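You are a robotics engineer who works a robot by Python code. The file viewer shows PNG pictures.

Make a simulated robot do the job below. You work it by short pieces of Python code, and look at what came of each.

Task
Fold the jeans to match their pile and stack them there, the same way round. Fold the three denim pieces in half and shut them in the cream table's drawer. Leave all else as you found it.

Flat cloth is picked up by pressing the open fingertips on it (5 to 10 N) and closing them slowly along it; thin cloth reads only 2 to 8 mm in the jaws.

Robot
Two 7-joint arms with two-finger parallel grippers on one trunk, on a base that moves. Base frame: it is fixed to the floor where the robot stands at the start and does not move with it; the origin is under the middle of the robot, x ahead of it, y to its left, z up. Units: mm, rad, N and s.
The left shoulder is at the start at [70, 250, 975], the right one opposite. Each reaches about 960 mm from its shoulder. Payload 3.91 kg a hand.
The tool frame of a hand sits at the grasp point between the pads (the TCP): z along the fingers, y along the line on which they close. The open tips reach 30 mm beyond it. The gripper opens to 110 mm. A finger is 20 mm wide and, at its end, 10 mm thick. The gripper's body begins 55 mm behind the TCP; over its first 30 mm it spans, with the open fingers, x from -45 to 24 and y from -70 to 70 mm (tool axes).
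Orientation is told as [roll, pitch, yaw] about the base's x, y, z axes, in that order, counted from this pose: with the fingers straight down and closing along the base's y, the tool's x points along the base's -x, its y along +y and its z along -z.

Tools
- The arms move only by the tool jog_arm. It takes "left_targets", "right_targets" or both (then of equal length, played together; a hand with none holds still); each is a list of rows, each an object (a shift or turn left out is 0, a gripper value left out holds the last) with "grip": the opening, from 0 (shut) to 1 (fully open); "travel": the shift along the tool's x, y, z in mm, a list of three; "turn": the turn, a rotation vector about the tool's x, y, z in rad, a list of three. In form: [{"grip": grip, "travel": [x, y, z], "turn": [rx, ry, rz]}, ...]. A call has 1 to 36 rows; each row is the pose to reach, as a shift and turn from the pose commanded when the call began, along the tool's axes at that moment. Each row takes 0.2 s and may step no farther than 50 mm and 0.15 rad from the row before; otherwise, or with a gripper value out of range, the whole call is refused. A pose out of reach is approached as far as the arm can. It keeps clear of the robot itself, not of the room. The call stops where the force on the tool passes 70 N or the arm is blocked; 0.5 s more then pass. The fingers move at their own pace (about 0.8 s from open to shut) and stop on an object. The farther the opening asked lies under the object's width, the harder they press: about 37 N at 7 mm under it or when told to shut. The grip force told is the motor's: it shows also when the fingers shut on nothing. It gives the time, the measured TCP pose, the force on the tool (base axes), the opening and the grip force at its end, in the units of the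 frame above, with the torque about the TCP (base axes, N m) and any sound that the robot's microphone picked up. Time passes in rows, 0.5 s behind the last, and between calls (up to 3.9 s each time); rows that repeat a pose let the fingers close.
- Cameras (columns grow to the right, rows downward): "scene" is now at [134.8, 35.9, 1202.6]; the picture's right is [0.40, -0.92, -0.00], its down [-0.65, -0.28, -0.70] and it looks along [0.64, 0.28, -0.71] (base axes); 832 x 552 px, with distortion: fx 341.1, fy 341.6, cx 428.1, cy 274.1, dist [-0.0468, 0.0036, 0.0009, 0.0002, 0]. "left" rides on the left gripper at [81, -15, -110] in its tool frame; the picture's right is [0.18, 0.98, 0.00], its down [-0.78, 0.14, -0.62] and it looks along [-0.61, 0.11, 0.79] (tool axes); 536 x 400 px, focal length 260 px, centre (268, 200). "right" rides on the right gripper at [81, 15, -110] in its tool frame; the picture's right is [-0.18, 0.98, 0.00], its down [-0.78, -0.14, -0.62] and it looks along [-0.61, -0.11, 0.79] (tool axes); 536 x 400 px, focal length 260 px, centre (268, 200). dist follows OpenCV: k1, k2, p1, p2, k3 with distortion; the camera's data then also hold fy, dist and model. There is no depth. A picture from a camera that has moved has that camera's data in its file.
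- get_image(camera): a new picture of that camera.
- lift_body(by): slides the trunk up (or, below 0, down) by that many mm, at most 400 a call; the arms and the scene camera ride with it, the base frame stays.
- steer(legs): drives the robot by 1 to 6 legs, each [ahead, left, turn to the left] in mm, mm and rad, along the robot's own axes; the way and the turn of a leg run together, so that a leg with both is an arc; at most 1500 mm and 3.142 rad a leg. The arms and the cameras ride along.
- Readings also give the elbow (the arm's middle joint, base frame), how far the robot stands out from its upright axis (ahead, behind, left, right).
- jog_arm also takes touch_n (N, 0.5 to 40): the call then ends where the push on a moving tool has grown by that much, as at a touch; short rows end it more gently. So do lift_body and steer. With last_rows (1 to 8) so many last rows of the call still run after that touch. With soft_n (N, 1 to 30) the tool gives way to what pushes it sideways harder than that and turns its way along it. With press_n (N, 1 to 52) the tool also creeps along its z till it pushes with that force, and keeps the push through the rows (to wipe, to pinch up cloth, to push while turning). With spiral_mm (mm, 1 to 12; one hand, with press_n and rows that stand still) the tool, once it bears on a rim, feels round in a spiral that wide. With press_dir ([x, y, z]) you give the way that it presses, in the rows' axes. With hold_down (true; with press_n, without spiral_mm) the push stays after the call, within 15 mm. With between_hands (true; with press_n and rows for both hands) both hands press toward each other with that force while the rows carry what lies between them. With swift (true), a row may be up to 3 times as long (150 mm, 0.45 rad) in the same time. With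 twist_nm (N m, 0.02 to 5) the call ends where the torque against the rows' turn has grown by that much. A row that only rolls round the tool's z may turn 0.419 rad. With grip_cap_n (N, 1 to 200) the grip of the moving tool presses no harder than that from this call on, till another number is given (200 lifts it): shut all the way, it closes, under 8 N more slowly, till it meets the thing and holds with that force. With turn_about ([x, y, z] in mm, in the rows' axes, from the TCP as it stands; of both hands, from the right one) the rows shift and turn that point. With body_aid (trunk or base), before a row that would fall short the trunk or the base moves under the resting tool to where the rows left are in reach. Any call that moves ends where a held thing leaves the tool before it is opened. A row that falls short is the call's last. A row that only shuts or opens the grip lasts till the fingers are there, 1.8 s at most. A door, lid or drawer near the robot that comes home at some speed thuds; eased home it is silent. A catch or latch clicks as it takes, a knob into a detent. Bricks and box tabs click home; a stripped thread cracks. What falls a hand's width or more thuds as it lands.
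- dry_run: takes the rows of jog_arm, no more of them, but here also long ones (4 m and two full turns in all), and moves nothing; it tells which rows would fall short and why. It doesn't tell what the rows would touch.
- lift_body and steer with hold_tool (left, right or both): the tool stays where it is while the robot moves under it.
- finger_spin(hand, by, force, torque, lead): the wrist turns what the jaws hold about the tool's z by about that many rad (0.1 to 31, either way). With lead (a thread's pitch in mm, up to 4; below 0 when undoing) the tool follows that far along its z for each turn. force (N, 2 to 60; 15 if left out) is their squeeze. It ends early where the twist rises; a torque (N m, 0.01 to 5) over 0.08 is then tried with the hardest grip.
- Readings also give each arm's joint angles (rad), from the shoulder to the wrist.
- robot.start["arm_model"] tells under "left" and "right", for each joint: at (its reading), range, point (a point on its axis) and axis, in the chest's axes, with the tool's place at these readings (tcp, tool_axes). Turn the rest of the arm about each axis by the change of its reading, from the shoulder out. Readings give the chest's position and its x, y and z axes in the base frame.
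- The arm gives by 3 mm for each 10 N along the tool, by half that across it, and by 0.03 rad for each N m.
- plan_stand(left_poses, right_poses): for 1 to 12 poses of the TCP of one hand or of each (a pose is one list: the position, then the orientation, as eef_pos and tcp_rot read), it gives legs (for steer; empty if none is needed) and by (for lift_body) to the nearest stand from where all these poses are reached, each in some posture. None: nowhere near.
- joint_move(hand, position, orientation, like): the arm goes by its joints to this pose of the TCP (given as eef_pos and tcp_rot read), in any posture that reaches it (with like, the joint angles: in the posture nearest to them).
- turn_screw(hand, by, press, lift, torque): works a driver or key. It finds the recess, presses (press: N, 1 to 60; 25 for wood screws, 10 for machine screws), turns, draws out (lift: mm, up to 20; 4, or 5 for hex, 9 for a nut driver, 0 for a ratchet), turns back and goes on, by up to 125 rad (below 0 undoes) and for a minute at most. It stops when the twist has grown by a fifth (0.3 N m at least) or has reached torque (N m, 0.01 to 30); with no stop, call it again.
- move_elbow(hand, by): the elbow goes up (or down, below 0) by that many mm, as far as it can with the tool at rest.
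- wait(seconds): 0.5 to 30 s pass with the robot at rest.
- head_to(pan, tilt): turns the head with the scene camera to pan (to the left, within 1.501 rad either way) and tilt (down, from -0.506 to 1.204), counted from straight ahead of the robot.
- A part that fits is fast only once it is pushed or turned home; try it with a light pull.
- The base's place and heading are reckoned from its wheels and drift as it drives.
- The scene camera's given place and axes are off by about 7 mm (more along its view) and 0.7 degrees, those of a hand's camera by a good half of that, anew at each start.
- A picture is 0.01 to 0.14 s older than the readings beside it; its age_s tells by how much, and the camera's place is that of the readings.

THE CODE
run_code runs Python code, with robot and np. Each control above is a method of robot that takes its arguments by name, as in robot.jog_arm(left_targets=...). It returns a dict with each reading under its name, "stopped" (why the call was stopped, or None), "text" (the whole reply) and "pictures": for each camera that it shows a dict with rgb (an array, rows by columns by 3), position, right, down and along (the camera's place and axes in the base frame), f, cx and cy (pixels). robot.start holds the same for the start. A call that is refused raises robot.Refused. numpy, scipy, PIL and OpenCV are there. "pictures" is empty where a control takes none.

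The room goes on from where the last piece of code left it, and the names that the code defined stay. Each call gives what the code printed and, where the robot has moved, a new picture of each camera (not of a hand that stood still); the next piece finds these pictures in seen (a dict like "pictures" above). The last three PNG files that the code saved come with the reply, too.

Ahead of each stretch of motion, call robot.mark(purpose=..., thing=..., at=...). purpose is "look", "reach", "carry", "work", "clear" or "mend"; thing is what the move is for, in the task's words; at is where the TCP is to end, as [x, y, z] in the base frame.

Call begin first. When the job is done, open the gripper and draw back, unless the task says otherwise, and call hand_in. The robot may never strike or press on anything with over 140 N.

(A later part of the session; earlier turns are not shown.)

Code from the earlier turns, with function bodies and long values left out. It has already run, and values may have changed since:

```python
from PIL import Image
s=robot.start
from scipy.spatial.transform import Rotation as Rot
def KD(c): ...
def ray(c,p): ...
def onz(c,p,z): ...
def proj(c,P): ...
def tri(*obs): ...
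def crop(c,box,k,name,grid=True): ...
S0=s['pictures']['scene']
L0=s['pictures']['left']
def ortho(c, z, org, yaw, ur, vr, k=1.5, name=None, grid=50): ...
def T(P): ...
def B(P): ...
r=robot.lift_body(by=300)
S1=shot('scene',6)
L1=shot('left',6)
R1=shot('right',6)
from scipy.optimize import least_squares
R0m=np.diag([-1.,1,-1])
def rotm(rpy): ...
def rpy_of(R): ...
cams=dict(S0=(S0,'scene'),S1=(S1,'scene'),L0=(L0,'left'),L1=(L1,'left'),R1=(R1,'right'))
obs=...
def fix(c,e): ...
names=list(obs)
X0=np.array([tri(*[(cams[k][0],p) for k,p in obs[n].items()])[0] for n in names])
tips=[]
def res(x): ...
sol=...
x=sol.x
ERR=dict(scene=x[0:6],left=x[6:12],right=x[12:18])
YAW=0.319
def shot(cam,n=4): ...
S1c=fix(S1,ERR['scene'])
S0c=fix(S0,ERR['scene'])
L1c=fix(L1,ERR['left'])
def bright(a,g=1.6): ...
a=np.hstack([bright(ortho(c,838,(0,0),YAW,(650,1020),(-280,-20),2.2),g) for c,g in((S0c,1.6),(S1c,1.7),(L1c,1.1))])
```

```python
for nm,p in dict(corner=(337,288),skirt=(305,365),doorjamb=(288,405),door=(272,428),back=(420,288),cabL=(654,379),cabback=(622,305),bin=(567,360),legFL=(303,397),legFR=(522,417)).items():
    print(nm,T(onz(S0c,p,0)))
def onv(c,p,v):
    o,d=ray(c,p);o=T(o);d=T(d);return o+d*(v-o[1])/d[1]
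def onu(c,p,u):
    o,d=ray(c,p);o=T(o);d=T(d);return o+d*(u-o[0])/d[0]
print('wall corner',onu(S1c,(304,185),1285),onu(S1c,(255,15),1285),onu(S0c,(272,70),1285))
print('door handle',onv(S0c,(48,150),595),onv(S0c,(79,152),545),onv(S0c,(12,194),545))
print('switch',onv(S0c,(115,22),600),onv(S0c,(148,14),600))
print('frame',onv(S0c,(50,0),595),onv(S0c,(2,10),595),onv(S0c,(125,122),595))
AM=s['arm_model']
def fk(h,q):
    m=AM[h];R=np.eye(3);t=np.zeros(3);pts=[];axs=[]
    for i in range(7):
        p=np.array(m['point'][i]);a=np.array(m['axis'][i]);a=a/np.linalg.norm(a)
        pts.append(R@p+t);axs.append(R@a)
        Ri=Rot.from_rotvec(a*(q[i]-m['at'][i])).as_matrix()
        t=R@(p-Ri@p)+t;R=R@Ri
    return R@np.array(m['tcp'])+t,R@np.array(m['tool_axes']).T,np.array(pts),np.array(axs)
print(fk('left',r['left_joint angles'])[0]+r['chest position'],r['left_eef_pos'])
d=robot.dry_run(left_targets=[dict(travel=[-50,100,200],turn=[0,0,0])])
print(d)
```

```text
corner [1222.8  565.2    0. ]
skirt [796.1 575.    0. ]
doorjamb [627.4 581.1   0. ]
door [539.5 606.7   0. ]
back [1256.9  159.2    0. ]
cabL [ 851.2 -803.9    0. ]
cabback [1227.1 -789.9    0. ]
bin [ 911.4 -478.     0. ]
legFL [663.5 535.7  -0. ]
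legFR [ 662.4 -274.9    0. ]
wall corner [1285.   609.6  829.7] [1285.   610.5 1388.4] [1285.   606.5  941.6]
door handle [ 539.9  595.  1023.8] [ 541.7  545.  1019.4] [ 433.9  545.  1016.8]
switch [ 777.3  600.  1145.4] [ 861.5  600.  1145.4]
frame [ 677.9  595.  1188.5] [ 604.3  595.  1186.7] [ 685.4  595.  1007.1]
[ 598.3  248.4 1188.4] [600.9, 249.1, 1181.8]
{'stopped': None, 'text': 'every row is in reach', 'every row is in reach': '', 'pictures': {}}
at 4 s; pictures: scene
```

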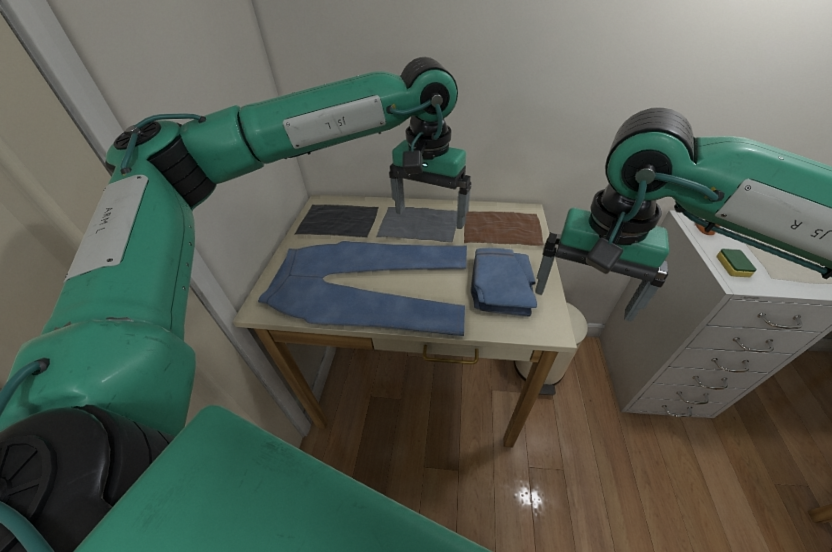

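```python
def Rz(a): return Rot.from_euler('z',a).as_matrix()
def Rx(a): return Rot.from_euler('x',a).as_matrix()
def Ry(a): return Rot.from_euler('y',a).as_matrix()
def ori(yaw=0,ru=0,rv=0):
    # table frame: yaw of the down-pointing tool, then lean about u and about v (degrees)
    return Ry(np.radians(rv))@Rx(np.radians(ru))@Rz(np.radians(yaw))@R0m
def ik(h,P,R,stand,q0,elb=None,w=0.02,it=200):
    # P,R in table frame; stand=(u,v,heading rel. table,chest z)
    Rb=Rz(stand[2]);o=np.array([stand[0],stand[1],stand[3]])+Rb@np.array([6,2,0])
    p=Rb.T@(np.array(P,float)-o)+[0,0,6];Rt=Rb.T@R
    rg=np.array(AM[h]['range']);q0=np.clip(np.array(q0,float),rg[:,0]+.02,rg[:,1]-.02)
    def f(q):
        t,Rr,pts,_=fk(h,q)
        e=list(t-p)+list(300*Rot.from_matrix(Rr@Rt.T).as_rotvec())+list(0.5*(q-q0))
        if elb is not None: e+=list(w*(Rb@pts[3]+o-elb))
        return e
    so=least_squares(f,q0,bounds=(rg[:,0]+.01,rg[:,1]-.01),max_nfev=it)
    q=so.x;t,Rr,pts,_=fk(h,q)
    return q,(Rb@pts.T).T+o,float(np.linalg.norm(so.fun[:6]))
def pq(q): return np.round(q,2).tolist()
for stand in [(280,80,0.0,1275),(300,60,0.15,1275),(300,100,0.1,1350)]:
    print(stand)
    for P,R in [((915,505,828),ori(90)),((815,505,950),ori(90)),((705,505,835),ori(90,0,-35))]:
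        q,pts,e=ik('left',P,R,stand,[.5,.3,-.5,1.2,-.5,1.3,-1],elb=np.array([450,430,900]))
        print(' L',P,pq(q),'elb',pts[3],'wr',pts[5],round(e,1))
    for yw in (-90,90):
      for P,R in [((965,-15,828),ori(yw)),((815,-15,980),ori(yw)),((665,-15,835),ori(yw,0,-35))]:
        q,pts,e=ik('right',P,R,stand,r['right_joint angles'])
        print(' R',yw,P,pq(q),'elb',pts[3],'wr',pts[5],round(e,1))
```

```text
(280, 80, 0.0, 1275)
 L (915, 505, 828) [0.5, 0.33, 0.01, 1.28, -2.85, 1.81, -1.68] elb [553.6 461.  954.9] wr [ 915.  505. 1024.] 0.1
 L (815, 505, 950) [0.39, 0.73, -0.18, 1.8, -2.31, 2.0, -1.26] elb [ 484.4  595.1 1005. ] wr [ 815.   505.  1145.9] 0.1
 L (705, 505, 835) [-0.22, 0.0, 0.53, 2.13, -2.75, 1.39, -2.02] elb [283.8 342.6 881.2] wr [596.1 505.  996.7] 0.1
 R -90 (965, -15, 828) [1.22, 0.29, -1.65, 1.08, -1.79, 1.26, -0.73] elb [ 716.9 -264.  1140.9] wr [ 965.1  -14.9 1024. ] 0.0
 R -90 (815, -15, 980) [1.35, 0.56, -1.57, 1.84, -1.78, 1.51, -0.28] elb [ 693.6 -364.  1201.2] wr [ 815.   -14.9 1176. ] 0.0
 R -90 (665, -15, 835) [1.29, 0.4, -2.28, 2.22, -2.85, 1.49, 0.66] elb [ 709.4 -309.  1161.7] wr [556.  -14.9 996.7] 0.0
 R 90 (965, -15, 828) [1.68, 0.13, -2.56, 1.5, -1.8, 0.56, -2.99] elb [ 749.2 -208.8 1305.6] wr [ 855.6  -12.7 1009.8] 110.9
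 R 90 (815, -15, 980) [2.09, 0.17, -2.55, 2.0, -1.57, 0.61, -2.99] elb [ 704.2 -225.2 1457.3] wr [ 756.5  -11.4 1159.2] 61.9
 R 90 (665, -15, 835) [1.48, 0.2, -2.5, 2.22, -2.77, 1.4, -2.21] elb [ 743.6 -236.5 1226.9] wr [556.  -15.  996.6] 0.0
(300, 60, 0.15, 1275)
 L (915, 505, 828) [0.6, 0.26, -0.13, 1.19, -2.85, 1.77, -1.7] elb [552.5 452.2 967.8] wr [ 915.  505. 1024.] 0.1
 L (815, 505, 950) [0.53, 0.64, -0.34, 1.72, -2.34, 2.0, -1.32] elb [ 479.6  576.3 1005.5] wr [ 815.   505.  1145.9] 0.1
 L (705, 505, 835) [-0.16, 0.06, 0.38, 2.08, -2.75, 1.4, -2.01] elb [284.3 343.2 878.9] wr [596.1 505.  996.7] 0.1
 R -90 (965, -15, 828) [1.18, 0.51, -1.62, 1.33, -1.85, 1.27, -0.56] elb [ 763.1 -302.9 1140.4] wr [ 965.1  -14.9 1024. ] 0.0
 R -90 (815, -15, 980) [1.32, 0.73, -1.55, 2.01, -1.8, 1.52, -0.14] elb [ 745.4 -378.  1200.2] wr [ 815.   -14.9 1176. ] 0.0
 R -90 (665, -15, 835) [1.28, 0.4, -2.36, 2.29, -2.85, 1.62, 0.85] elb [ 780.2 -263.2 1155.8] wr [556.  -14.9 996.6] 0.0
 R 90 (965, -15, 828) [1.7, 0.29, -2.56, 1.6, -1.78, 0.6, -2.99] elb [ 804.7 -219.7 1310.4] wr [ 882.2  -11.8 1013.6] 84.4
 R 90 (815, -15, 980) [2.07, 0.38, -2.51, 2.09, -1.57, 0.73, -2.99] elb [ 762.7 -259.2 1441.9] wr [ 781.6  -10.9 1167.5] 35.5
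 R 90 (665, -15, 835) [1.45, 0.21, -2.54, 2.29, -2.76, 1.53, -2.04] elb [ 803.4 -188.2 1211.3] wr [556.  -15.  996.6] 0.0
(300, 100, 0.1, 1350)
 L (915, 505, 828) [0.51, 0.25, -0.15, 1.13, -2.85, 1.63, -1.64] elb [ 545.8  472.5 1023. ] wr [ 914.9  505.  1024. ] 0.1
 L (815, 505, 950) [0.33, 0.4, -0.12, 1.72, -2.68, 2.0, -1.49] elb [ 471.2  524.9 1009.1] wr [ 815.   505.  1145.9] 0.2
 L (705, 505, 835) [-0.25, -0.05, 0.38, 1.98, -2.81, 1.19, -2.08] elb [268.1 337.  958.4] wr [596.1 505.  996.7] 0.1
 R -90 (965, -15, 828) [1.09, 0.45, -1.65, 1.15, -1.87, 1.15, -0.69] elb [ 738.  -262.3 1180.7] wr [ 965.1  -14.9 1024. ] 0.0
 R -90 (815, -15, 980) [1.18, 0.74, -1.57, 1.93, -1.93, 1.43, -0.25] elb [ 707.  -364.6 1233.8] wr [ 815.   -14.9 1176. ] 0.0
 R -90 (665, -15, 835) [1.3, 0.27, -2.56, 2.12, -2.85, 1.45, 0.99] elb [ 774.6 -198.1 1232. ] wr [ 562.9    2.5 1003.3] 18.8
 R 90 (965, -15, 828) [1.54, 0.28, -2.56, 1.47, -1.91, 0.54, -2.99] elb [ 791.6 -199.7 1324.8] wr [ 877.   -11.1 1017.5] 89.2
 R 90 (815, -15, 980) [1.91, 0.38, -2.56, 2.01, -1.73, 0.68, -2.99] elb [ 768.4 -240.1 1460.3] wr [ 785.4   -9.4 1170.8] 31.0
 R 90 (665, -15, 835) [1.3, 0.27, -2.56, 2.12, -2.85, 1.45, -2.15] elb [ 774.6 -198.2 1232. ] wr [ 562.9    2.4 1003.4] 18.9
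at 4 s; pictures: none, as the robot has not moved
```

```python
def track(h,poses,stand,q):
    Rb=Rz(stand[2]);o=np.array([stand[0],stand[1],stand[3]])+Rb@np.array([6,2,0])
    rg=np.array(AM[h]['range']);q=np.array(q,float);out=[]
    for P,R in poses:
        p=Rb.T@(np.array(P,float)-o)+[0,0,6];Rt=Rb.T@R
        for it in range(40):
            t,Rr,pts,ax=fk(h,q)
            e=np.r_[(p-t)/1000,Rot.from_matrix(Rt@Rr.T).as_rotvec()*.3]
            if np.linalg.norm(e)<2e-4:break
            J=np.vstack([np.cross(ax,t-pts).T/1000,ax.T*.3])
            for k in range(2):
                dq=J.T@np.linalg.solve(J@J.T+1e-4*np.eye(6),e)
                bad=((q+dq<rg[:,0])|(q+dq>rg[:,1]))
                if not bad.any():break
                J[:,bad]=0
            dq*=min(1,.1/np.abs(dq).max());q=np.clip(q+dq,rg[:,0],rg[:,1])
        out.append((q.copy(),(Rb@pts.T).T+o,np.linalg.norm(e)*1000,np.minimum(q-rg[:,0],rg[:,1]-q).min()))
    return out
def summ(o):
    E=np.array([x[1][3] for x in o]);Q=np.array([x[0] for x in o])
    return f"elb v {E[:,1].min():.0f}..{E[:,1].max():.0f} z {E[:,2].min():.0f}..{E[:,2].max():.0f} u {E[:,0].min():.0f}..{E[:,0].max():.0f} err {max(x[2] for x in o):.1f} marg {min(x[3] for x in o):.2f} q0 {pq(Q[0])} q1 {pq(Q[-1])}"
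th=np.linspace(0,np.pi,13)
pathL=[((815+115*np.cos(a),490,828+110*np.sin(a)),ori(90,0,-35*a/np.pi)) for a in th]
pathR=[((815+150*np.cos(a),-15,828+130*np.sin(a)),ori(-90,0,-35*a/np.pi)) for a in th]
for stand in [(250,0,0,1275),(300,0,0,1275),(300,-60,0,1275),(300,-60,-.2,1275),(300,-60,.2,1275),(300,0,0,1400),(330,-60,0,1400),(300,-120,0,1275),(300,0,0,1150)]:
    print(stand)
    for el in ([450,430,900],[550,480,1100],[600,350,1500]):
        q,pts,e=ik('left',*pathL[0],stand,[1,.5,-1,1.2,-2,1.5,-1] if el[2]<1400 else [1.8,.5,-2.4,1.2,-.8,1,-1],elb=np.array(el),w=.1)
        print('  L',summ(track('left',pathL,stand,q)))
    q,pts,e=ik('right',*pathR[0],stand,r['right_joint angles'])
    print('  R',summ(track('right',pathR,stand,q)))
```

```text
(250, 0, 0, 1275)
  L elb v 378..448 z 903..1005 u 248..568 err 0.2 marg 0.09 q0 [0.68, 0.42, -0.07, 0.97, -2.77, 1.67, -1.76] q1 [-0.25, 0.3, 0.46, 1.97, -2.58, 1.27, -1.87]
  L elb v 505..649 z 1083..1237 u 337..565 err 0.2 marg 0.12 q0 [0.85, 0.72, -0.84, 0.97, -2.11, 1.44, -1.48] q1 [0.01, 1.44, -0.77, 1.97, -2.75, 0.55, -0.44]
  L elb v 484..649 z 1236..1342 u 364..648 err 0.2 marg 0.00 q0 [1.58, 0.65, -2.55, 0.97, -0.87, 0.83, -1.54] q1 [0.83, 1.48, -1.66, 1.97, -2.85, 0.51, -0.24]
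  R elb v -377..-245 z 1116..1219 u 678..707 err 0.2 marg 0.09 q0 [1.23, 0.04, -1.67, 0.77, -1.73, 1.25, -0.8] q1 [1.17, 0.28, -2.08, 2.04, -2.78, 1.53, 0.51]
(300, 0, 0, 1275)
  L elb v 356..449 z 907..974 u 256..568 err 0.2 marg 0.12 q0 [0.52, 0.45, -0.01, 1.21, -2.74, 1.76, -1.72] q1 [-0.35, 0.24, 0.55, 2.06, -2.54, 1.27, -1.93]
  L elb v 532..652 z 1065..1293 u 341..564 err 0.2 marg 0.02 q0 [0.68, 0.81, -0.71, 1.21, -2.14, 1.49, -1.41] q1 [-0.76, 1.41, -0.05, 2.06, -2.85, 0.54, -0.42]
  L elb v 521..651 z 1252..1335 u 354..668 err 25.6 marg 0.00 q0 [1.65, 0.77, -2.55, 1.21, -1.05, 0.76, -1.39] q1 [1.72, 1.61, -2.57, 2.05, -2.73, 0.47, -0.4]
  R elb v -381..-291 z 1092..1200 u 718..750 err 0.2 marg 0.03 q0 [1.21, 0.16, -1.66, 1.06, -1.81, 1.28, -0.62] q1 [1.1, 0.25, -2.1, 2.12, -2.83, 1.65, 0.56]
(300, -60, 0, 1275)
  L elb v 341..439 z 922..1001 u 258..570 err 0.1 marg 0.22 q0 [0.56, 0.57, -0.07, 1.08, -2.63, 1.68, -1.78] q1 [-0.36, 0.36, 0.61, 1.94, -2.41, 1.24, -1.98]
  L elb v 490..591 z 1092..1314 u 355..566 err 0.1 marg 0.00 q0 [0.76, 0.88, -0.82, 1.08, -2.03, 1.41, -1.52] q1 [1.69, 1.65, -2.57, 1.94, -2.86, 0.35, -0.33]
  L elb v 473..591 z 1229..1326 u 310..657 err 0.2 marg 0.00 q0 [1.62, 0.81, -2.55, 1.08, -0.96, 0.8, -1.57] q1 [1.69, 1.65, -2.57, 1.94, -2.86, 0.35, -0.33]
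  R elb v -380..-293 z 1108..1207 u 736..761 err 0.2 marg 0.16 q0 [1.22, 0.01, -1.68, 0.92, -1.79, 1.28, -0.61] q1 [1.16, 0.06, -2.12, 2.0, -2.7, 1.64, 0.64]
(300, -60, -0.2, 1275)
  L elb v 295..427 z 920..988 u 284..571 err 0.1 marg 0.21 q0 [0.27, 0.7, 0.24, 1.23, -2.57, 1.71, -1.77] q1 [-0.45, 0.19, 0.94, 1.97, -2.34, 1.28, -2.12]
  L elb v 448..561 z 1058..1203 u 229..565 err 0.1 marg 0.24 q0 [0.3, 1.06, -0.34, 1.23, -2.03, 1.42, -1.51] q1 [-0.89, 0.59, 0.68, 1.97, -2.21, 0.81, -1.67]
  L elb v 491..568 z 1117..1295 u 243..662 err 0.1 marg 0.00 q0 [1.69, 1.15, -2.55, 1.23, -1.13, 0.78, -1.5] q1 [2.1, 2.39, -2.52, 1.97, -2.23, 0.64, -1.47]
  R elb v -375..-232 z 1136..1226 u 688..715 err 0.1 marg 0.05 q0 [1.2, -0.35, -1.73, 0.51, -1.73, 1.26, -0.85] q1 [1.23, -0.13, -2.18, 1.91, -2.64, 1.51, 0.6]
(300, -60, 0.2, 1275)
  L elb v 376..439 z 924..1031 u 245..572 err 0.2 marg 0.19 q0 [0.81, 0.37, -0.3, 0.84, -2.67, 1.6, -1.81] q1 [-0.17, 0.47, 0.27, 1.87, -2.45, 1.21, -1.87]
  L elb v 464..593 z 1104..1199 u 290..569 err 0.2 marg 0.40 q0 [1.01, 0.59, -1.09, 0.84, -2.0, 1.38, -1.59] q1 [0.37, 1.35, -1.02, 1.87, -2.46, 0.51, -0.87]
  L elb v 441..600 z 1249..1354 u 353..640 err 0.2 marg 0.00 q0 [1.54, 0.47, -2.55, 0.84, -0.79, 0.88, -1.69] q1 [1.49, 1.32, -2.33, 1.87, -2.79, 0.37, -0.31]
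  R elb v -382..-301 z 1085..1193 u 772..801 err 0.2 marg 0.09 q0 [1.19, 0.32, -1.63, 1.19, -1.84, 1.28, -0.45] q1 [1.08, 0.25, -2.06, 2.1, -2.77, 1.75, 0.7]
(300, 0, 0, 1400)
  L elb v 352..417 z 1031..1089 u 250..578 err 0.2 marg 0.03 q0 [0.52, 0.37, 0.02, 0.88, -2.83, 1.45, -1.82] q1 [-0.37, 0.23, 0.43, 1.76, -2.53, 0.94, -2.03]
  L elb v 457..568 z 1123..1161 u 251..575 err 0.1 marg 0.28 q0 [0.57, 0.56, -0.46, 0.88, -2.42, 1.34, -1.63] q1 [-0.5, 0.75, -0.0, 1.75, -2.58, 0.61, -1.35]
  L elb v 470..642 z 1207..1410 u 311..695 err 0.2 marg 0.00 q0 [1.34, 0.61, -2.55, 0.88, -0.8, 0.65, -1.59] q1 [-0.4, 1.06, -0.37, 1.76, -2.85, 0.47, -0.74]
  R elb v -366..-228 z 1192..1269 u 700..738 err 0.2 marg 0.03 q0 [1.05, -0.0, -1.72, 0.67, -1.81, 1.09, -0.8] q1 [1.13, 0.04, -2.45, 1.81, -2.83, 1.38, 0.87]
(330, -60, 0, 1400)
  L elb v 322..401 z 1048..1095 u 266..585 err 0.2 marg 0.14 q0 [0.48, 0.47, 0.01, 0.88, -2.72, 1.43, -1.87] q1 [-0.42, 0.31, 0.52, 1.69, -2.36, 0.93, -2.14]
  L elb v 434..550 z 1138..1234 u 276..582 err 0.1 marg 0.44 q0 [0.54, 0.68, -0.5, 0.88, -2.3, 1.29, -1.69] q1 [-0.61, 0.9, 0.01, 1.69, -2.42, 0.45, -1.38]
  L elb v 442..588 z 1251..1406 u 337..701 err 0.2 marg 0.00 q0 [1.33, 0.71, -2.55, 0.88, -0.77, 0.64, -1.72] q1 [-0.53, 1.17, -0.32, 1.69, -2.86, 0.29, -0.65]
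  R elb v -368..-256 z 1166..1261 u 726..773 err 0.1 marg 0.02 q0 [1.04, -0.08, -1.74, 0.69, -1.85, 1.1, -0.69] q1 [1.0, -0.02, -2.32, 1.74, -2.84, 1.49, 0.76]
(300, -120, 0, 1275)
  L elb v 326..421 z 944..1032 u 262..578 err 0.2 marg 0.33 q0 [0.64, 0.66, -0.14, 0.91, -2.54, 1.59, -1.86] q1 [-0.37, 0.48, 0.65, 1.81, -2.28, 1.19, -2.03]
  L elb v 436..532 z 1113..1320 u 365..574 err 0.2 marg 0.01 q0 [0.84, 0.91, -0.92, 0.91, -1.93, 1.35, -1.67] q1 [0.76, 1.64, -1.68, 1.81, -2.85, 0.17, -0.29]
  L elb v 417..531 z 1211..1319 u 288..652 err 0.2 marg 0.00 q0 [1.56, 0.82, -2.55, 0.91, -0.83, 0.85, -1.78] q1 [1.75, 1.71, -2.56, 1.81, -2.42, 0.24, -0.83]
  R elb v -378..-285 z 1131..1219 u 739..768 err 0.2 marg 0.24 q0 [1.21, -0.16, -1.7, 0.72, -1.75, 1.27, -0.64] q1 [1.22, -0.12, -2.14, 1.87, -2.58, 1.59, 0.7]
(300, 0, 0, 1150)
  L elb v 443..542 z 815..910 u 268..584 err 0.1 marg 0.01 q0 [0.62, 0.59, -0.11, 1.38, -2.55, 1.98, -1.59] q1 [-0.35, 0.47, 0.6, 2.27, -2.4, 1.5, -1.66]
  L elb v 588..652 z 1087..1180 u 305..578 err 0.2 marg 0.22 q0 [1.25, 1.05, -1.43, 1.38, -1.7, 1.41, -1.24] q1 [1.13, 1.78, -1.75, 2.27, -2.48, 0.61, -0.6]
  L elb v 549..651 z 1005..1254 u 245..628 err 0.1 marg 0.00 q0 [1.93, 0.87, -2.56, 1.38, -1.13, 0.96, -1.32] q1 [2.2, 2.04, -2.54, 2.27, -2.31, 0.91, -1.07]
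  R elb v -385..-316 z 1067..1152 u 748..760 err 0.2 marg 0.15 q0 [1.38, 0.23, -1.61, 1.24, -1.71, 1.43, -0.54] q1 [1.38, 0.21, -1.99, 2.34, -2.52, 1.76, 0.64]
at 4 s; pictures: none, as the robot has not moved
```

```python
LAST=r
def drive_to(u,v,hd,**kw):
    global LAST
    x,y,a=LAST['robot x, y, heading']
    tgt=B([u-OFF[0],v-OFF[1],0]);d=Rz(-a)@(tgt-[x,y,0]);th=YAW+hd-a
    if abs(th)>1e-3:
        V=np.array([[np.sin(th),-(1-np.cos(th))],[1-np.cos(th),np.sin(th)]])/th
        d=np.linalg.solve(V,d[:2])
    LAST=robot.steer(legs=[[float(d[0]),float(d[1]),float(th)]],**kw)
    return LAST
OFF=np.zeros(3)
robot.mark(purpose="reach",thing="jeans",at=B([900,150,1182]).tolist())
r=drive_to(300,-100,0)
print(r['text'])
print(T([*r['robot x, y, heading'][:2],0]))
S2=shot('scene');L2=shot('left');R2=shot('right')
a=ortho(S2,803,(0,0),YAW,(600,1300),(-350,620),1.6);Image.fromarray(bright(a)).save('a.png')
a=np.hstack([ortho(c,838,(0,0),YAW,(650,1020),(-300,-20),2.4) for c in (R2,L2)]);Image.fromarray(a).save('c.png')
```

```text
clock: 7.0
left_eef_pos: [809.9, 421.4, 1184.4]
left_tcp_rot: [-0.005, -0.007, 0.304]
left_force: [0.3, -0.1, 0.0]
left_ft_torque: [0.01, 0.04, 0.01]
left_grip_width: 110.0
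left_grip_force: 0.1
left_joint angles: [1.716, 0.815, -1.508, 1.721, -1.45, 1.714, -2.229]
left_elbow: [494.1, 613.0, 1318.1]
right_eef_pos: [802.2, 123.9, 1185.2]
right_tcp_rot: [0.005, -0.007, 0.307]
right_force: [0.2, 0.3, 0.1]
right_ft_torque: [-0.03, 0.03, 0.0]
right_grip_width: 110.0
right_grip_force: 0.1
right_joint angles: [1.7, 0.424, -1.449, 1.878, -1.415, 1.695, -1.67]
right_elbow: [855.0, -242.2, 1325.9]
trunk travel left (down, up): [-711.0, 229.0]
robot x, y, heading: [315.7, 1.3, 0.315]
stands out: [650.0, 290.0, 600.0, 460.0]
chest position: [319.0, 4.2, 1275.4]
chest axes: [[0.9527, 0.3038, -0.0029], [-0.3038, 0.9527, -0.0009], [0.0025, 0.0017, 1.0]]
head pan, tilt: [0.414, 0.785]
[300.2 -97.8   0. ]
at 7 s; pictures: scene, right, left, a.png, c.png
```

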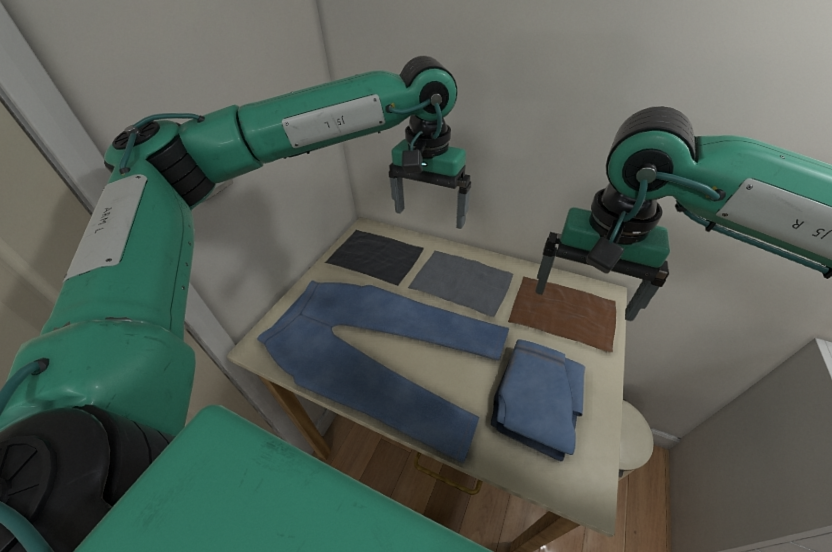

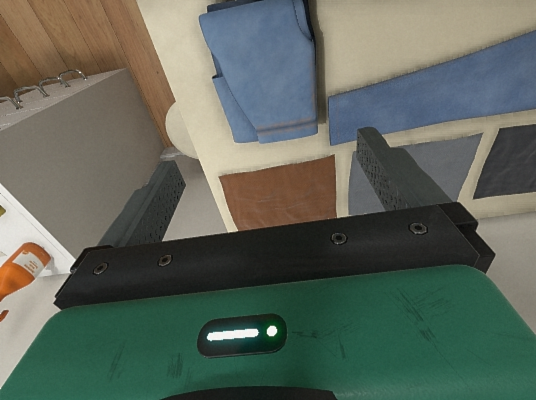

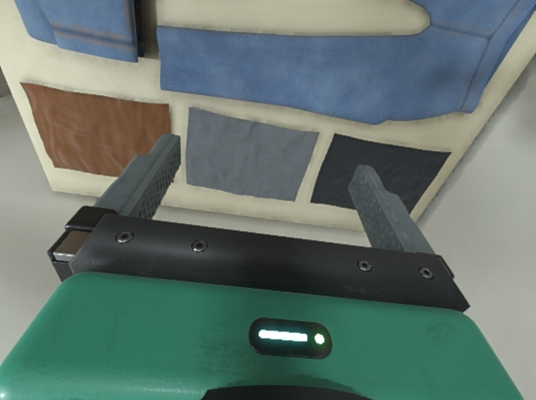

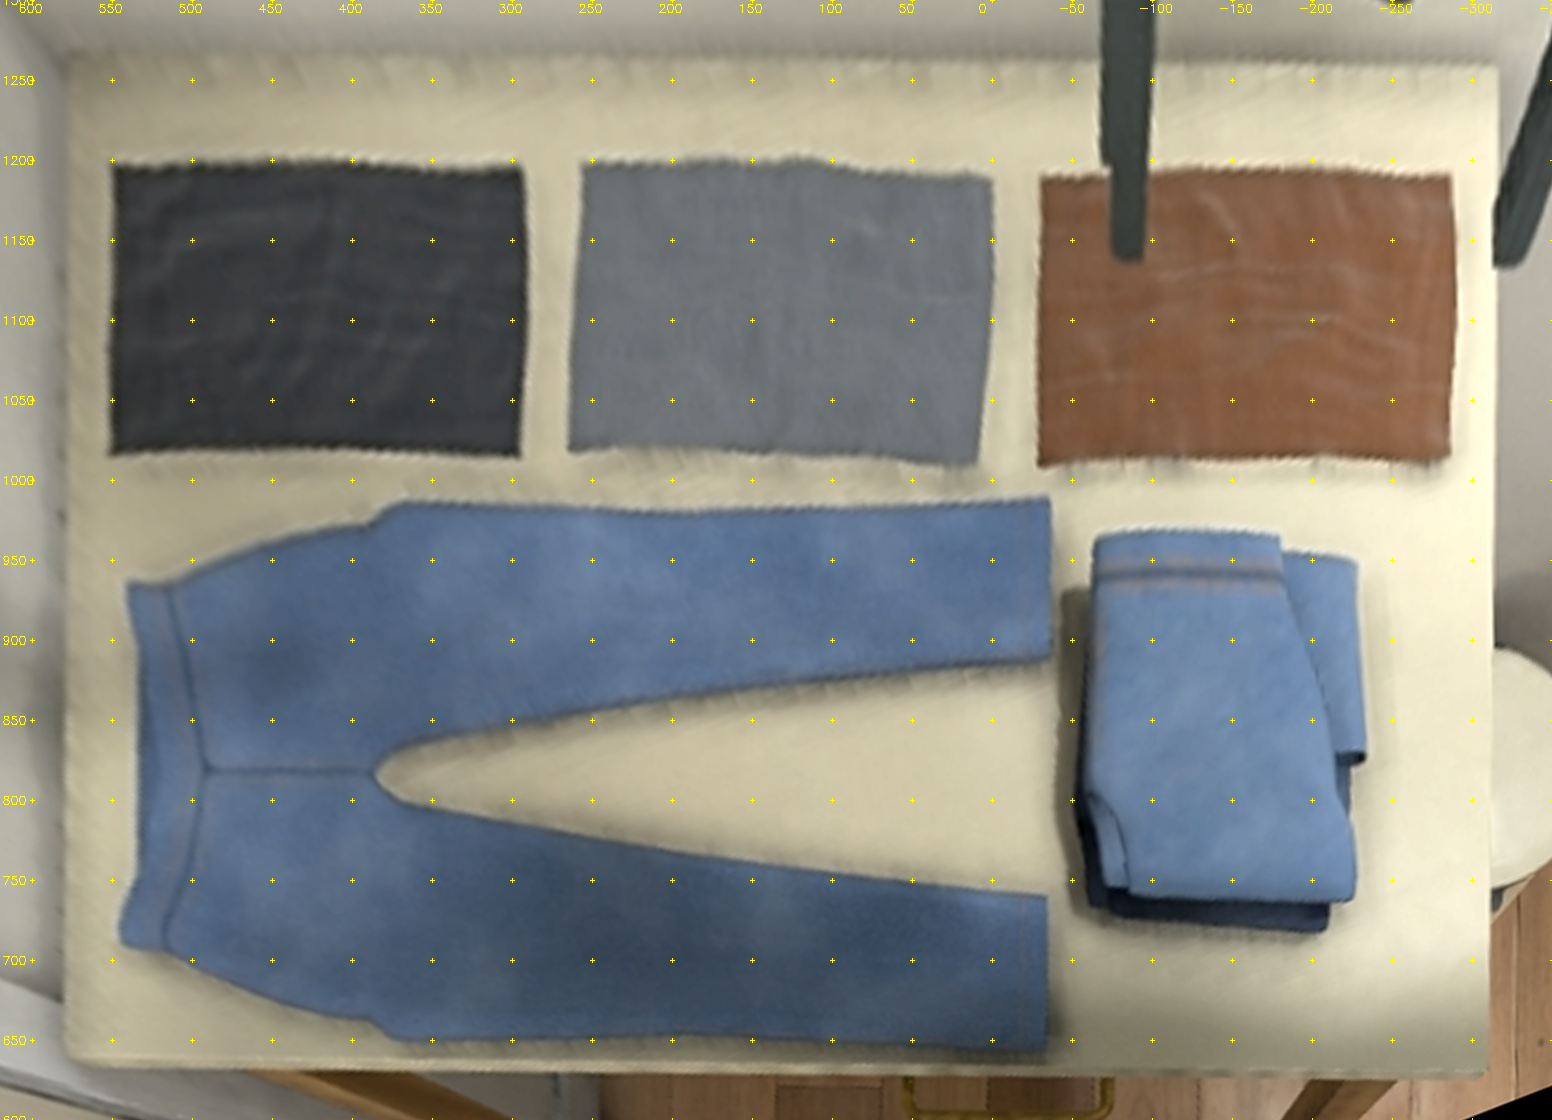

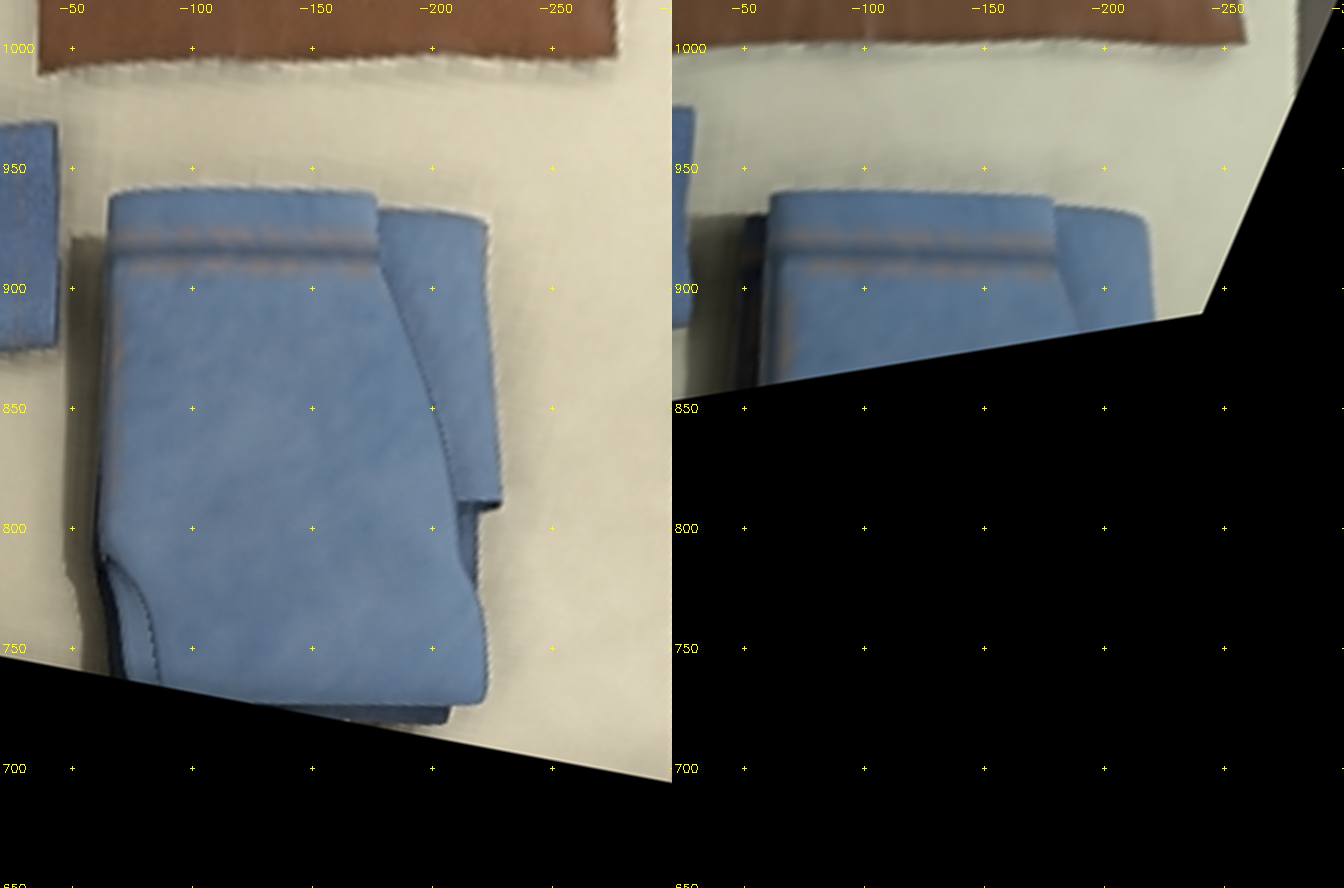

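```python
from scipy.spatial.transform import Slerp
from scipy.interpolate import CubicSpline, PchipInterpolator
# table frame <-> base frame (with drift correction)
TF=dict(yaw=YAW,o=np.zeros(3))
def T(P): return (np.array(P,float)-TF['o'])@Rz(TF['yaw'])
def B(P): return np.array(P,float)@Rz(TF['yaw']).T+TF['o']
def onv(c,p,v):
    o,d=ray(c,p);o=T(o);d=d@Rz(TF['yaw']);return o+d*(v-o[1])/d[1]
def onu(c,p,u):
    o,d=ray(c,p);o=T(o);d=d@Rz(TF['yaw']);return o+d*(u-o[0])/d[0]
def top(c,z,ur=(600,1300),vr=(-350,620),k=1.6,g=1.0,name=None,grid=50):
    a=bright(ortho(c,z,TF['o'][:2],TF['yaw'],ur,vr,k,grid=grid),g)
    if name: Image.fromarray(a).save(name)
    return a
def pose(h):
    return T(LAST[h+'_eef_pos']),Rz(-TF['yaw'])@rotm(LAST[h+'_tcp_rot'])
def tip(h):
    P,R=pose(h);return P+30*R[:,2]
def at_tip(p,R): return (np.array(p,float)-30*R[:,2],R)
def stand():
    x,y,a=LAST['robot x, y, heading'];c=T(LAST['chest position']);ax=np.array(LAST['chest axes'])
    hd=np.arctan2(ax[0][1],ax[0][0])-TF['yaw'];o=c-Rz(hd)@[6,2,0]
    return (o[0],o[1],hd,c[2])
def show(hs=('left','right')):
    print('t',LAST['clock'],'stopped:',LAST['stopped'])
    for h in hs:
        P,R=pose(h)
        print(h,'tcp',P,'tip',tip(h),'z',np.round(R[:,2],2).tolist(),'F',Rz(-TF['yaw'])@np.array(LAST[h+'_force']),'w',LAST[h+'_grip_width'],'gf',LAST[h+'_grip_force'],'elb',T(LAST[h+'_elbow']),'q',pq(LAST[h+'_joint angles']))
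    ex=[l for l in LAST['text'].split('\n') if not any(l.startswith(k) for k in ('clock','left_','right_','trunk t','robot x','stands','chest','head'))]
    if ex: print(ex)
def path(h,keys,n,ease=True,start=None):
    # smooth path from the present pose through keys [(P,R[,grip])]; n rows
    P0,R0_=start if start is not None else pose(h)
    Ps=np.array([P0]+[k[0] for k in keys]);Rs=Rot.from_matrix([R0_]+[k[1] for k in keys])
    d=np.maximum(np.linalg.norm(np.diff(Ps,axis=0),axis=1),250*(Rs[:-1].inv()*Rs[1:]).magnitude())+1e-3
    sv=np.r_[0,np.cumsum(d)];sv/=sv[-1]
    t=np.arange(1,n+1)/n
    if ease: t=0.5*t+0.5*(t*t*(3-2*t))
    t=np.clip(t,0,1)
    Pi=PchipInterpolator(sv,Ps)(t);Ri=Slerp(sv,Rs)(t).as_matrix()
    return [(p,R) for p,R in zip(Pi,Ri)]
def rows(h,poses,grip=None):
    P0,R0_=pose(h);out=[]
    for i,(P,R) in enumerate(poses):
        row=dict(travel=(R0_.T@(np.array(P)-P0)).tolist(),turn=Rot.from_matrix(R0_.T@R).as_rotvec().tolist())
        g=grip if grip is None or np.isscalar(grip) else grip[i]
        if g is not None: row['grip']=float(np.clip(g/110,0,1))
        out.append(row)
    return out
def steps(h,poses):
    ps=[pose(h)]+list(poses)
    return max(np.linalg.norm(a[0]-b[0]) for a,b in zip(ps,ps[1:])).round(1),max(Rot.from_matrix(a[1].T@b[1]).magnitude() for a,b in zip(ps,ps[1:])).round(3)
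def jog(left=None,right=None,gl=None,gr=None,**kw):
    global LAST
    a={}
    if left is not None:a['left_targets']=rows('left',left,gl)
    if right is not None:a['right_targets']=rows('right',right,gr)
    LAST=robot.jog_arm(**a,**kw);show([h for h,x in(('left',left),('right',right)) if x is not None]);return LAST
def raw(**kw):
    global LAST
    LAST=robot.jog_arm(**kw);show([h for h in('left','right') if h+'_targets' in kw]);return LAST
def check(h,poses):
    print(h,steps(h,poses),summ(track(h,poses,stand(),LAST[h+'_joint angles'])),'|',robot.dry_run(**{h+'_targets':rows(h,poses)})['text'])
def jmove(h,P,R,like=None):
    global LAST
    kw=dict(like=[float(x) for x in like]) if like is not None else {}
    LAST=robot.joint_move(hand=h,position=B(P).tolist(),orientation=rpy_of(Rz(TF['yaw'])@R).tolist(),**kw);show([h]);return LAST
def mark(p,thing,P): robot.mark(purpose=p,thing=thing,at=B(P).round().tolist())
def jsim(h,q1,n=8):
    st=stand();Rb=Rz(st[2]);o=np.array([st[0],st[1],st[3]])+Rb@np.array([6,2,0]);q0=np.array(LAST[h+'_joint angles'])
    for t in np.linspace(0,1,n):
        p,R,pts,_=fk(h,q0+(q1-q0)*t);print('  tcp',Rb@p+o,'wr',Rb@pts[5]+o,'elb',Rb@pts[3]+o)
print(stand());show()
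RL=ori(90,10,0);PL,_=at_tip((928,500,850),RL)
qL,pts,e=ik('left',PL,RL,stand(),[.6,.6,-.2,1,-2.4,1.5,-1.8],elb=np.array([560,400,950]),w=.1);print(pq(qL),pts[3],e)
jsim('left',qL)
pl=[at_tip((815+113*np.cos(a),500,800+110*np.sin(a)),ori(90,10,-35*a/np.pi)) for a in th]
print(summ(track('left',pl,stand(),qL)))
RR=ori(-90);pr=path('right',[at_tip((968,-15,850),RR)],14);check('right',pr)
```

```text
(np.float64(298.20318412811844), np.float64(-97.99380064750645), np.float64(-0.01031046951710135), np.float64(1275.3999999999999))
t 7.0 stopped: None
left tcp [ 901.2  146.1 1184.4] tip [ 901.4  146.  1154.4] z [0.01, -0.01, -1.0] F [ 0.3 -0.2  0. ] w 110.0 gf 0.1 elb [ 661.4  427.1 1318.1] q [1.72, 0.82, -1.51, 1.72, -1.45, 1.71, -2.23]
right tcp [ 800.6 -133.9 1185.2] tip [ 800.8 -133.8 1155.2] z [0.01, 0.0, -1.0] F [0.3 0.2 0.1] w 110.0 gf 0.1 elb [ 735.9 -498.1 1325.9] q [1.7, 0.42, -1.45, 1.88, -1.42, 1.7, -1.67]
[0.57, 0.59, 0.0, 1.16, -2.82, 1.75, -1.83] [ 573.5  372.4 1008.2] 0.6213059098360881
  tcp [ 897.8  145.5 1189.5] wr [ 895.4  146.1 1379.5] elb [ 661.1  426.9 1320.6]
  tcp [ 945.1  151.5 1187.9] wr [ 918.5  158.5 1375.9] elb [ 672.8  417.8 1277.8]
  tcp [ 986.6  174.5 1177.9] wr [ 941.3  184.5 1362.2] elb [ 677.   409.2 1232. ]
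  tcp [1018.5  215.9 1154. ] wr [ 961.6  223.7 1335.1] elb [ 673.2  401.1 1184.7]
  tcp [1035.3  274.1 1111.9] wr [ 975.6  274.3 1292.3] elb [ 660.9  393.4 1137.1]
  tcp [1030.   344.8 1050.4] wr [ 978.3  333.4 1232.8] elb [ 640.1  386.2 1090.9]
  tcp [995.7 421.  972.5] wr [ 963.9  397.3 1158.3] elb [ 610.8  379.2 1047.4]
  tcp [927.5 494.7 885.5] wr [ 927.3  461.6 1072.6] elb [ 573.5  372.4 1008.2]
elb v 287..394 z 917..1000 u 258..572 err 0.1 marg 0.03 q0 [0.55, 0.56, -0.01, 1.06, -2.83, 1.64, -1.83] q1 [-0.36, 0.31, 0.68, 1.93, -2.56, 1.18, -2.0]
Traceback (most recent call last):
  File "code14", line 80, in <module>
    RR=ori(-90);pr=path('right',[at_tip((968,-15,850),RR)],14);check('right',pr)
                                                               ~~~~~^^^^^^^^^^^^
  File "code14", line 64, in check
    print(h,steps(h,poses),summ(track(h,poses,stand(),LAST[h+'_joint angles'])),'|',robot.dry_run(**{h+'_targets':rows(h,poses)})['text'])
            ~~~~~^^^^^^^^^
  File "code14", line 53, in steps
    return max(np.linalg.norm(a[0]-b[0]) for a,b in zip(ps,ps[1:])).round(1),max(Rot.from_matrix(a[1].T@b[1]).magnitude() for a,b in zip(ps,ps[1:])).round(3)
                                                                             ^^^^^^^^^^^^^^^^^^^^^^^^^^^^^^^^^^^^^^^^^^^^^^^^^^^^^^^^^^^^^^^^^^^^^^^^^^^^^
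AttributeError: 'float' object has no attribute 'round'
at 7 s; pictures: none, as the robot has not moved
```

```python
def steps(h,poses):
    ps=[pose(h)]+list(poses)
    return round(float(max(np.linalg.norm(a[0]-b[0]) for a,b in zip(ps,ps[1:]))),1),round(float(max(Rot.from_matrix(a[1].T@b[1]).magnitude() for a,b in zip(ps,ps[1:]))),3)
qL,pts,e=ik('left',PL,RL,stand(),qL,elb=np.array([560,430,1030]),w=.1);print(pq(qL),pts[3],e)
print(summ(track('left',pl,stand(),qL)))
RR=ori(-90);pr=path('right',[at_tip((968,-15,850),RR)],15);check('right',pr)
prr=[at_tip((815+150*np.cos(a),-15,800+130*np.sin(a)),ori(-90,0,-35*a/np.pi)) for a in th]
print(summ(track('right',pr+prr,stand(),LAST['right_joint angles'])))
```

```text
[0.6, 0.74, -0.28, 1.15, -2.55, 1.67, -1.67] [ 561.2  417.8 1042.6] 0.12818788215989982
elb v 381..476 z 987..1040 u 216..562 err 0.1 marg 0.29 q0 [0.58, 0.71, -0.29, 1.06, -2.57, 1.57, -1.69] q1 [-0.56, 0.58, 0.51, 1.93, -2.5, 0.97, -1.67]
right (30.6, 0.13) elb v -491..-300 z 1166..1323 u 738..762 err 0.0 marg 0.32 q0 [1.69, 0.41, -1.47, 1.84, -1.43, 1.68, -1.63] q1 [1.29, -0.08, -1.68, 0.87, -1.73, 1.33, -0.6] | every row is in reach
elb v -491..-286 z 1122..1323 u 734..763 err 0.1 marg 0.24 q0 [1.69, 0.41, -1.47, 1.84, -1.43, 1.68, -1.63] q1 [1.2, -0.09, -2.17, 1.93, -2.62, 1.62, 0.72]
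at 7 s; pictures: scene
```

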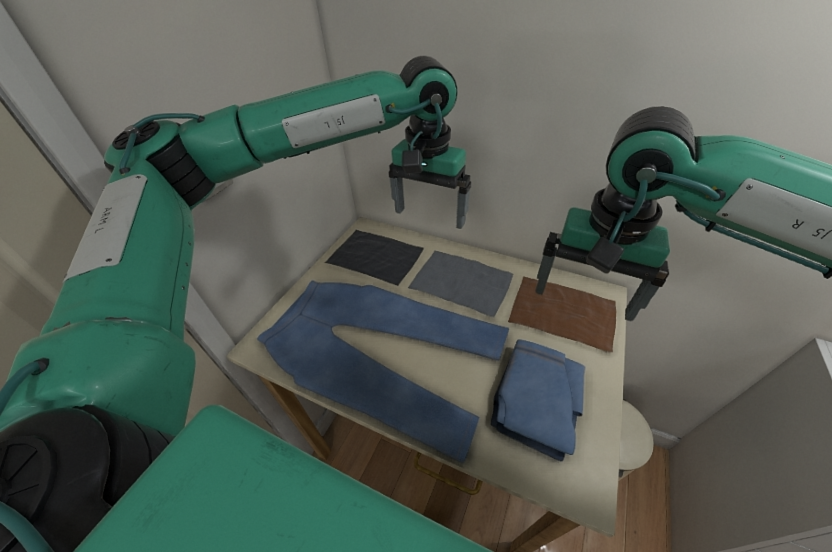

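```python
qL,pts,e=ik('left',PL,RL,stand(),qL,elb=np.array([565,405,1025]),w=.1)
mark('reach','jeans',PL)
jmove('left',PL,RL,qL)
mark('reach','jeans',pr[-1][0])
jog(right=pr,gr=list(np.linspace(105,52,15)))
L3=shot('left');R3=shot('right')
crop(L3,(100,0,536,300),3,'a.png');crop(R3,(50,0,486,300),3,'b.png')
```

```text
t 10.7 stopped: None
left tcp [927.9 494.6 879. ] tip [927.9 499.9 849.5] z [-0.0, 0.17, -0.98] F [ 0.2 -0.1 -0.7] w 110.0 gf 0.0 elb [ 557.8  414.  1036. ] q [0.58, 0.73, -0.24, 1.17, -2.57, 1.68, -1.68]
t 15.1 stopped: None
right tcp [966.6 -16.1 881.7] tip [966.6 -16.  851.7] z [-0.0, 0.0, -1.0] F [ 0.2 -0.1  0.2] w 52.0 gf 0.1 elb [ 751.2 -309.1 1163.9] q [1.29, -0.06, -1.67, 0.92, -1.75, 1.33, -0.57]
["right joints allow a turn about the tool's z of: [3.665, -2.269]"]
at 15 s; pictures: scene, right, left, a.png, b.png
```

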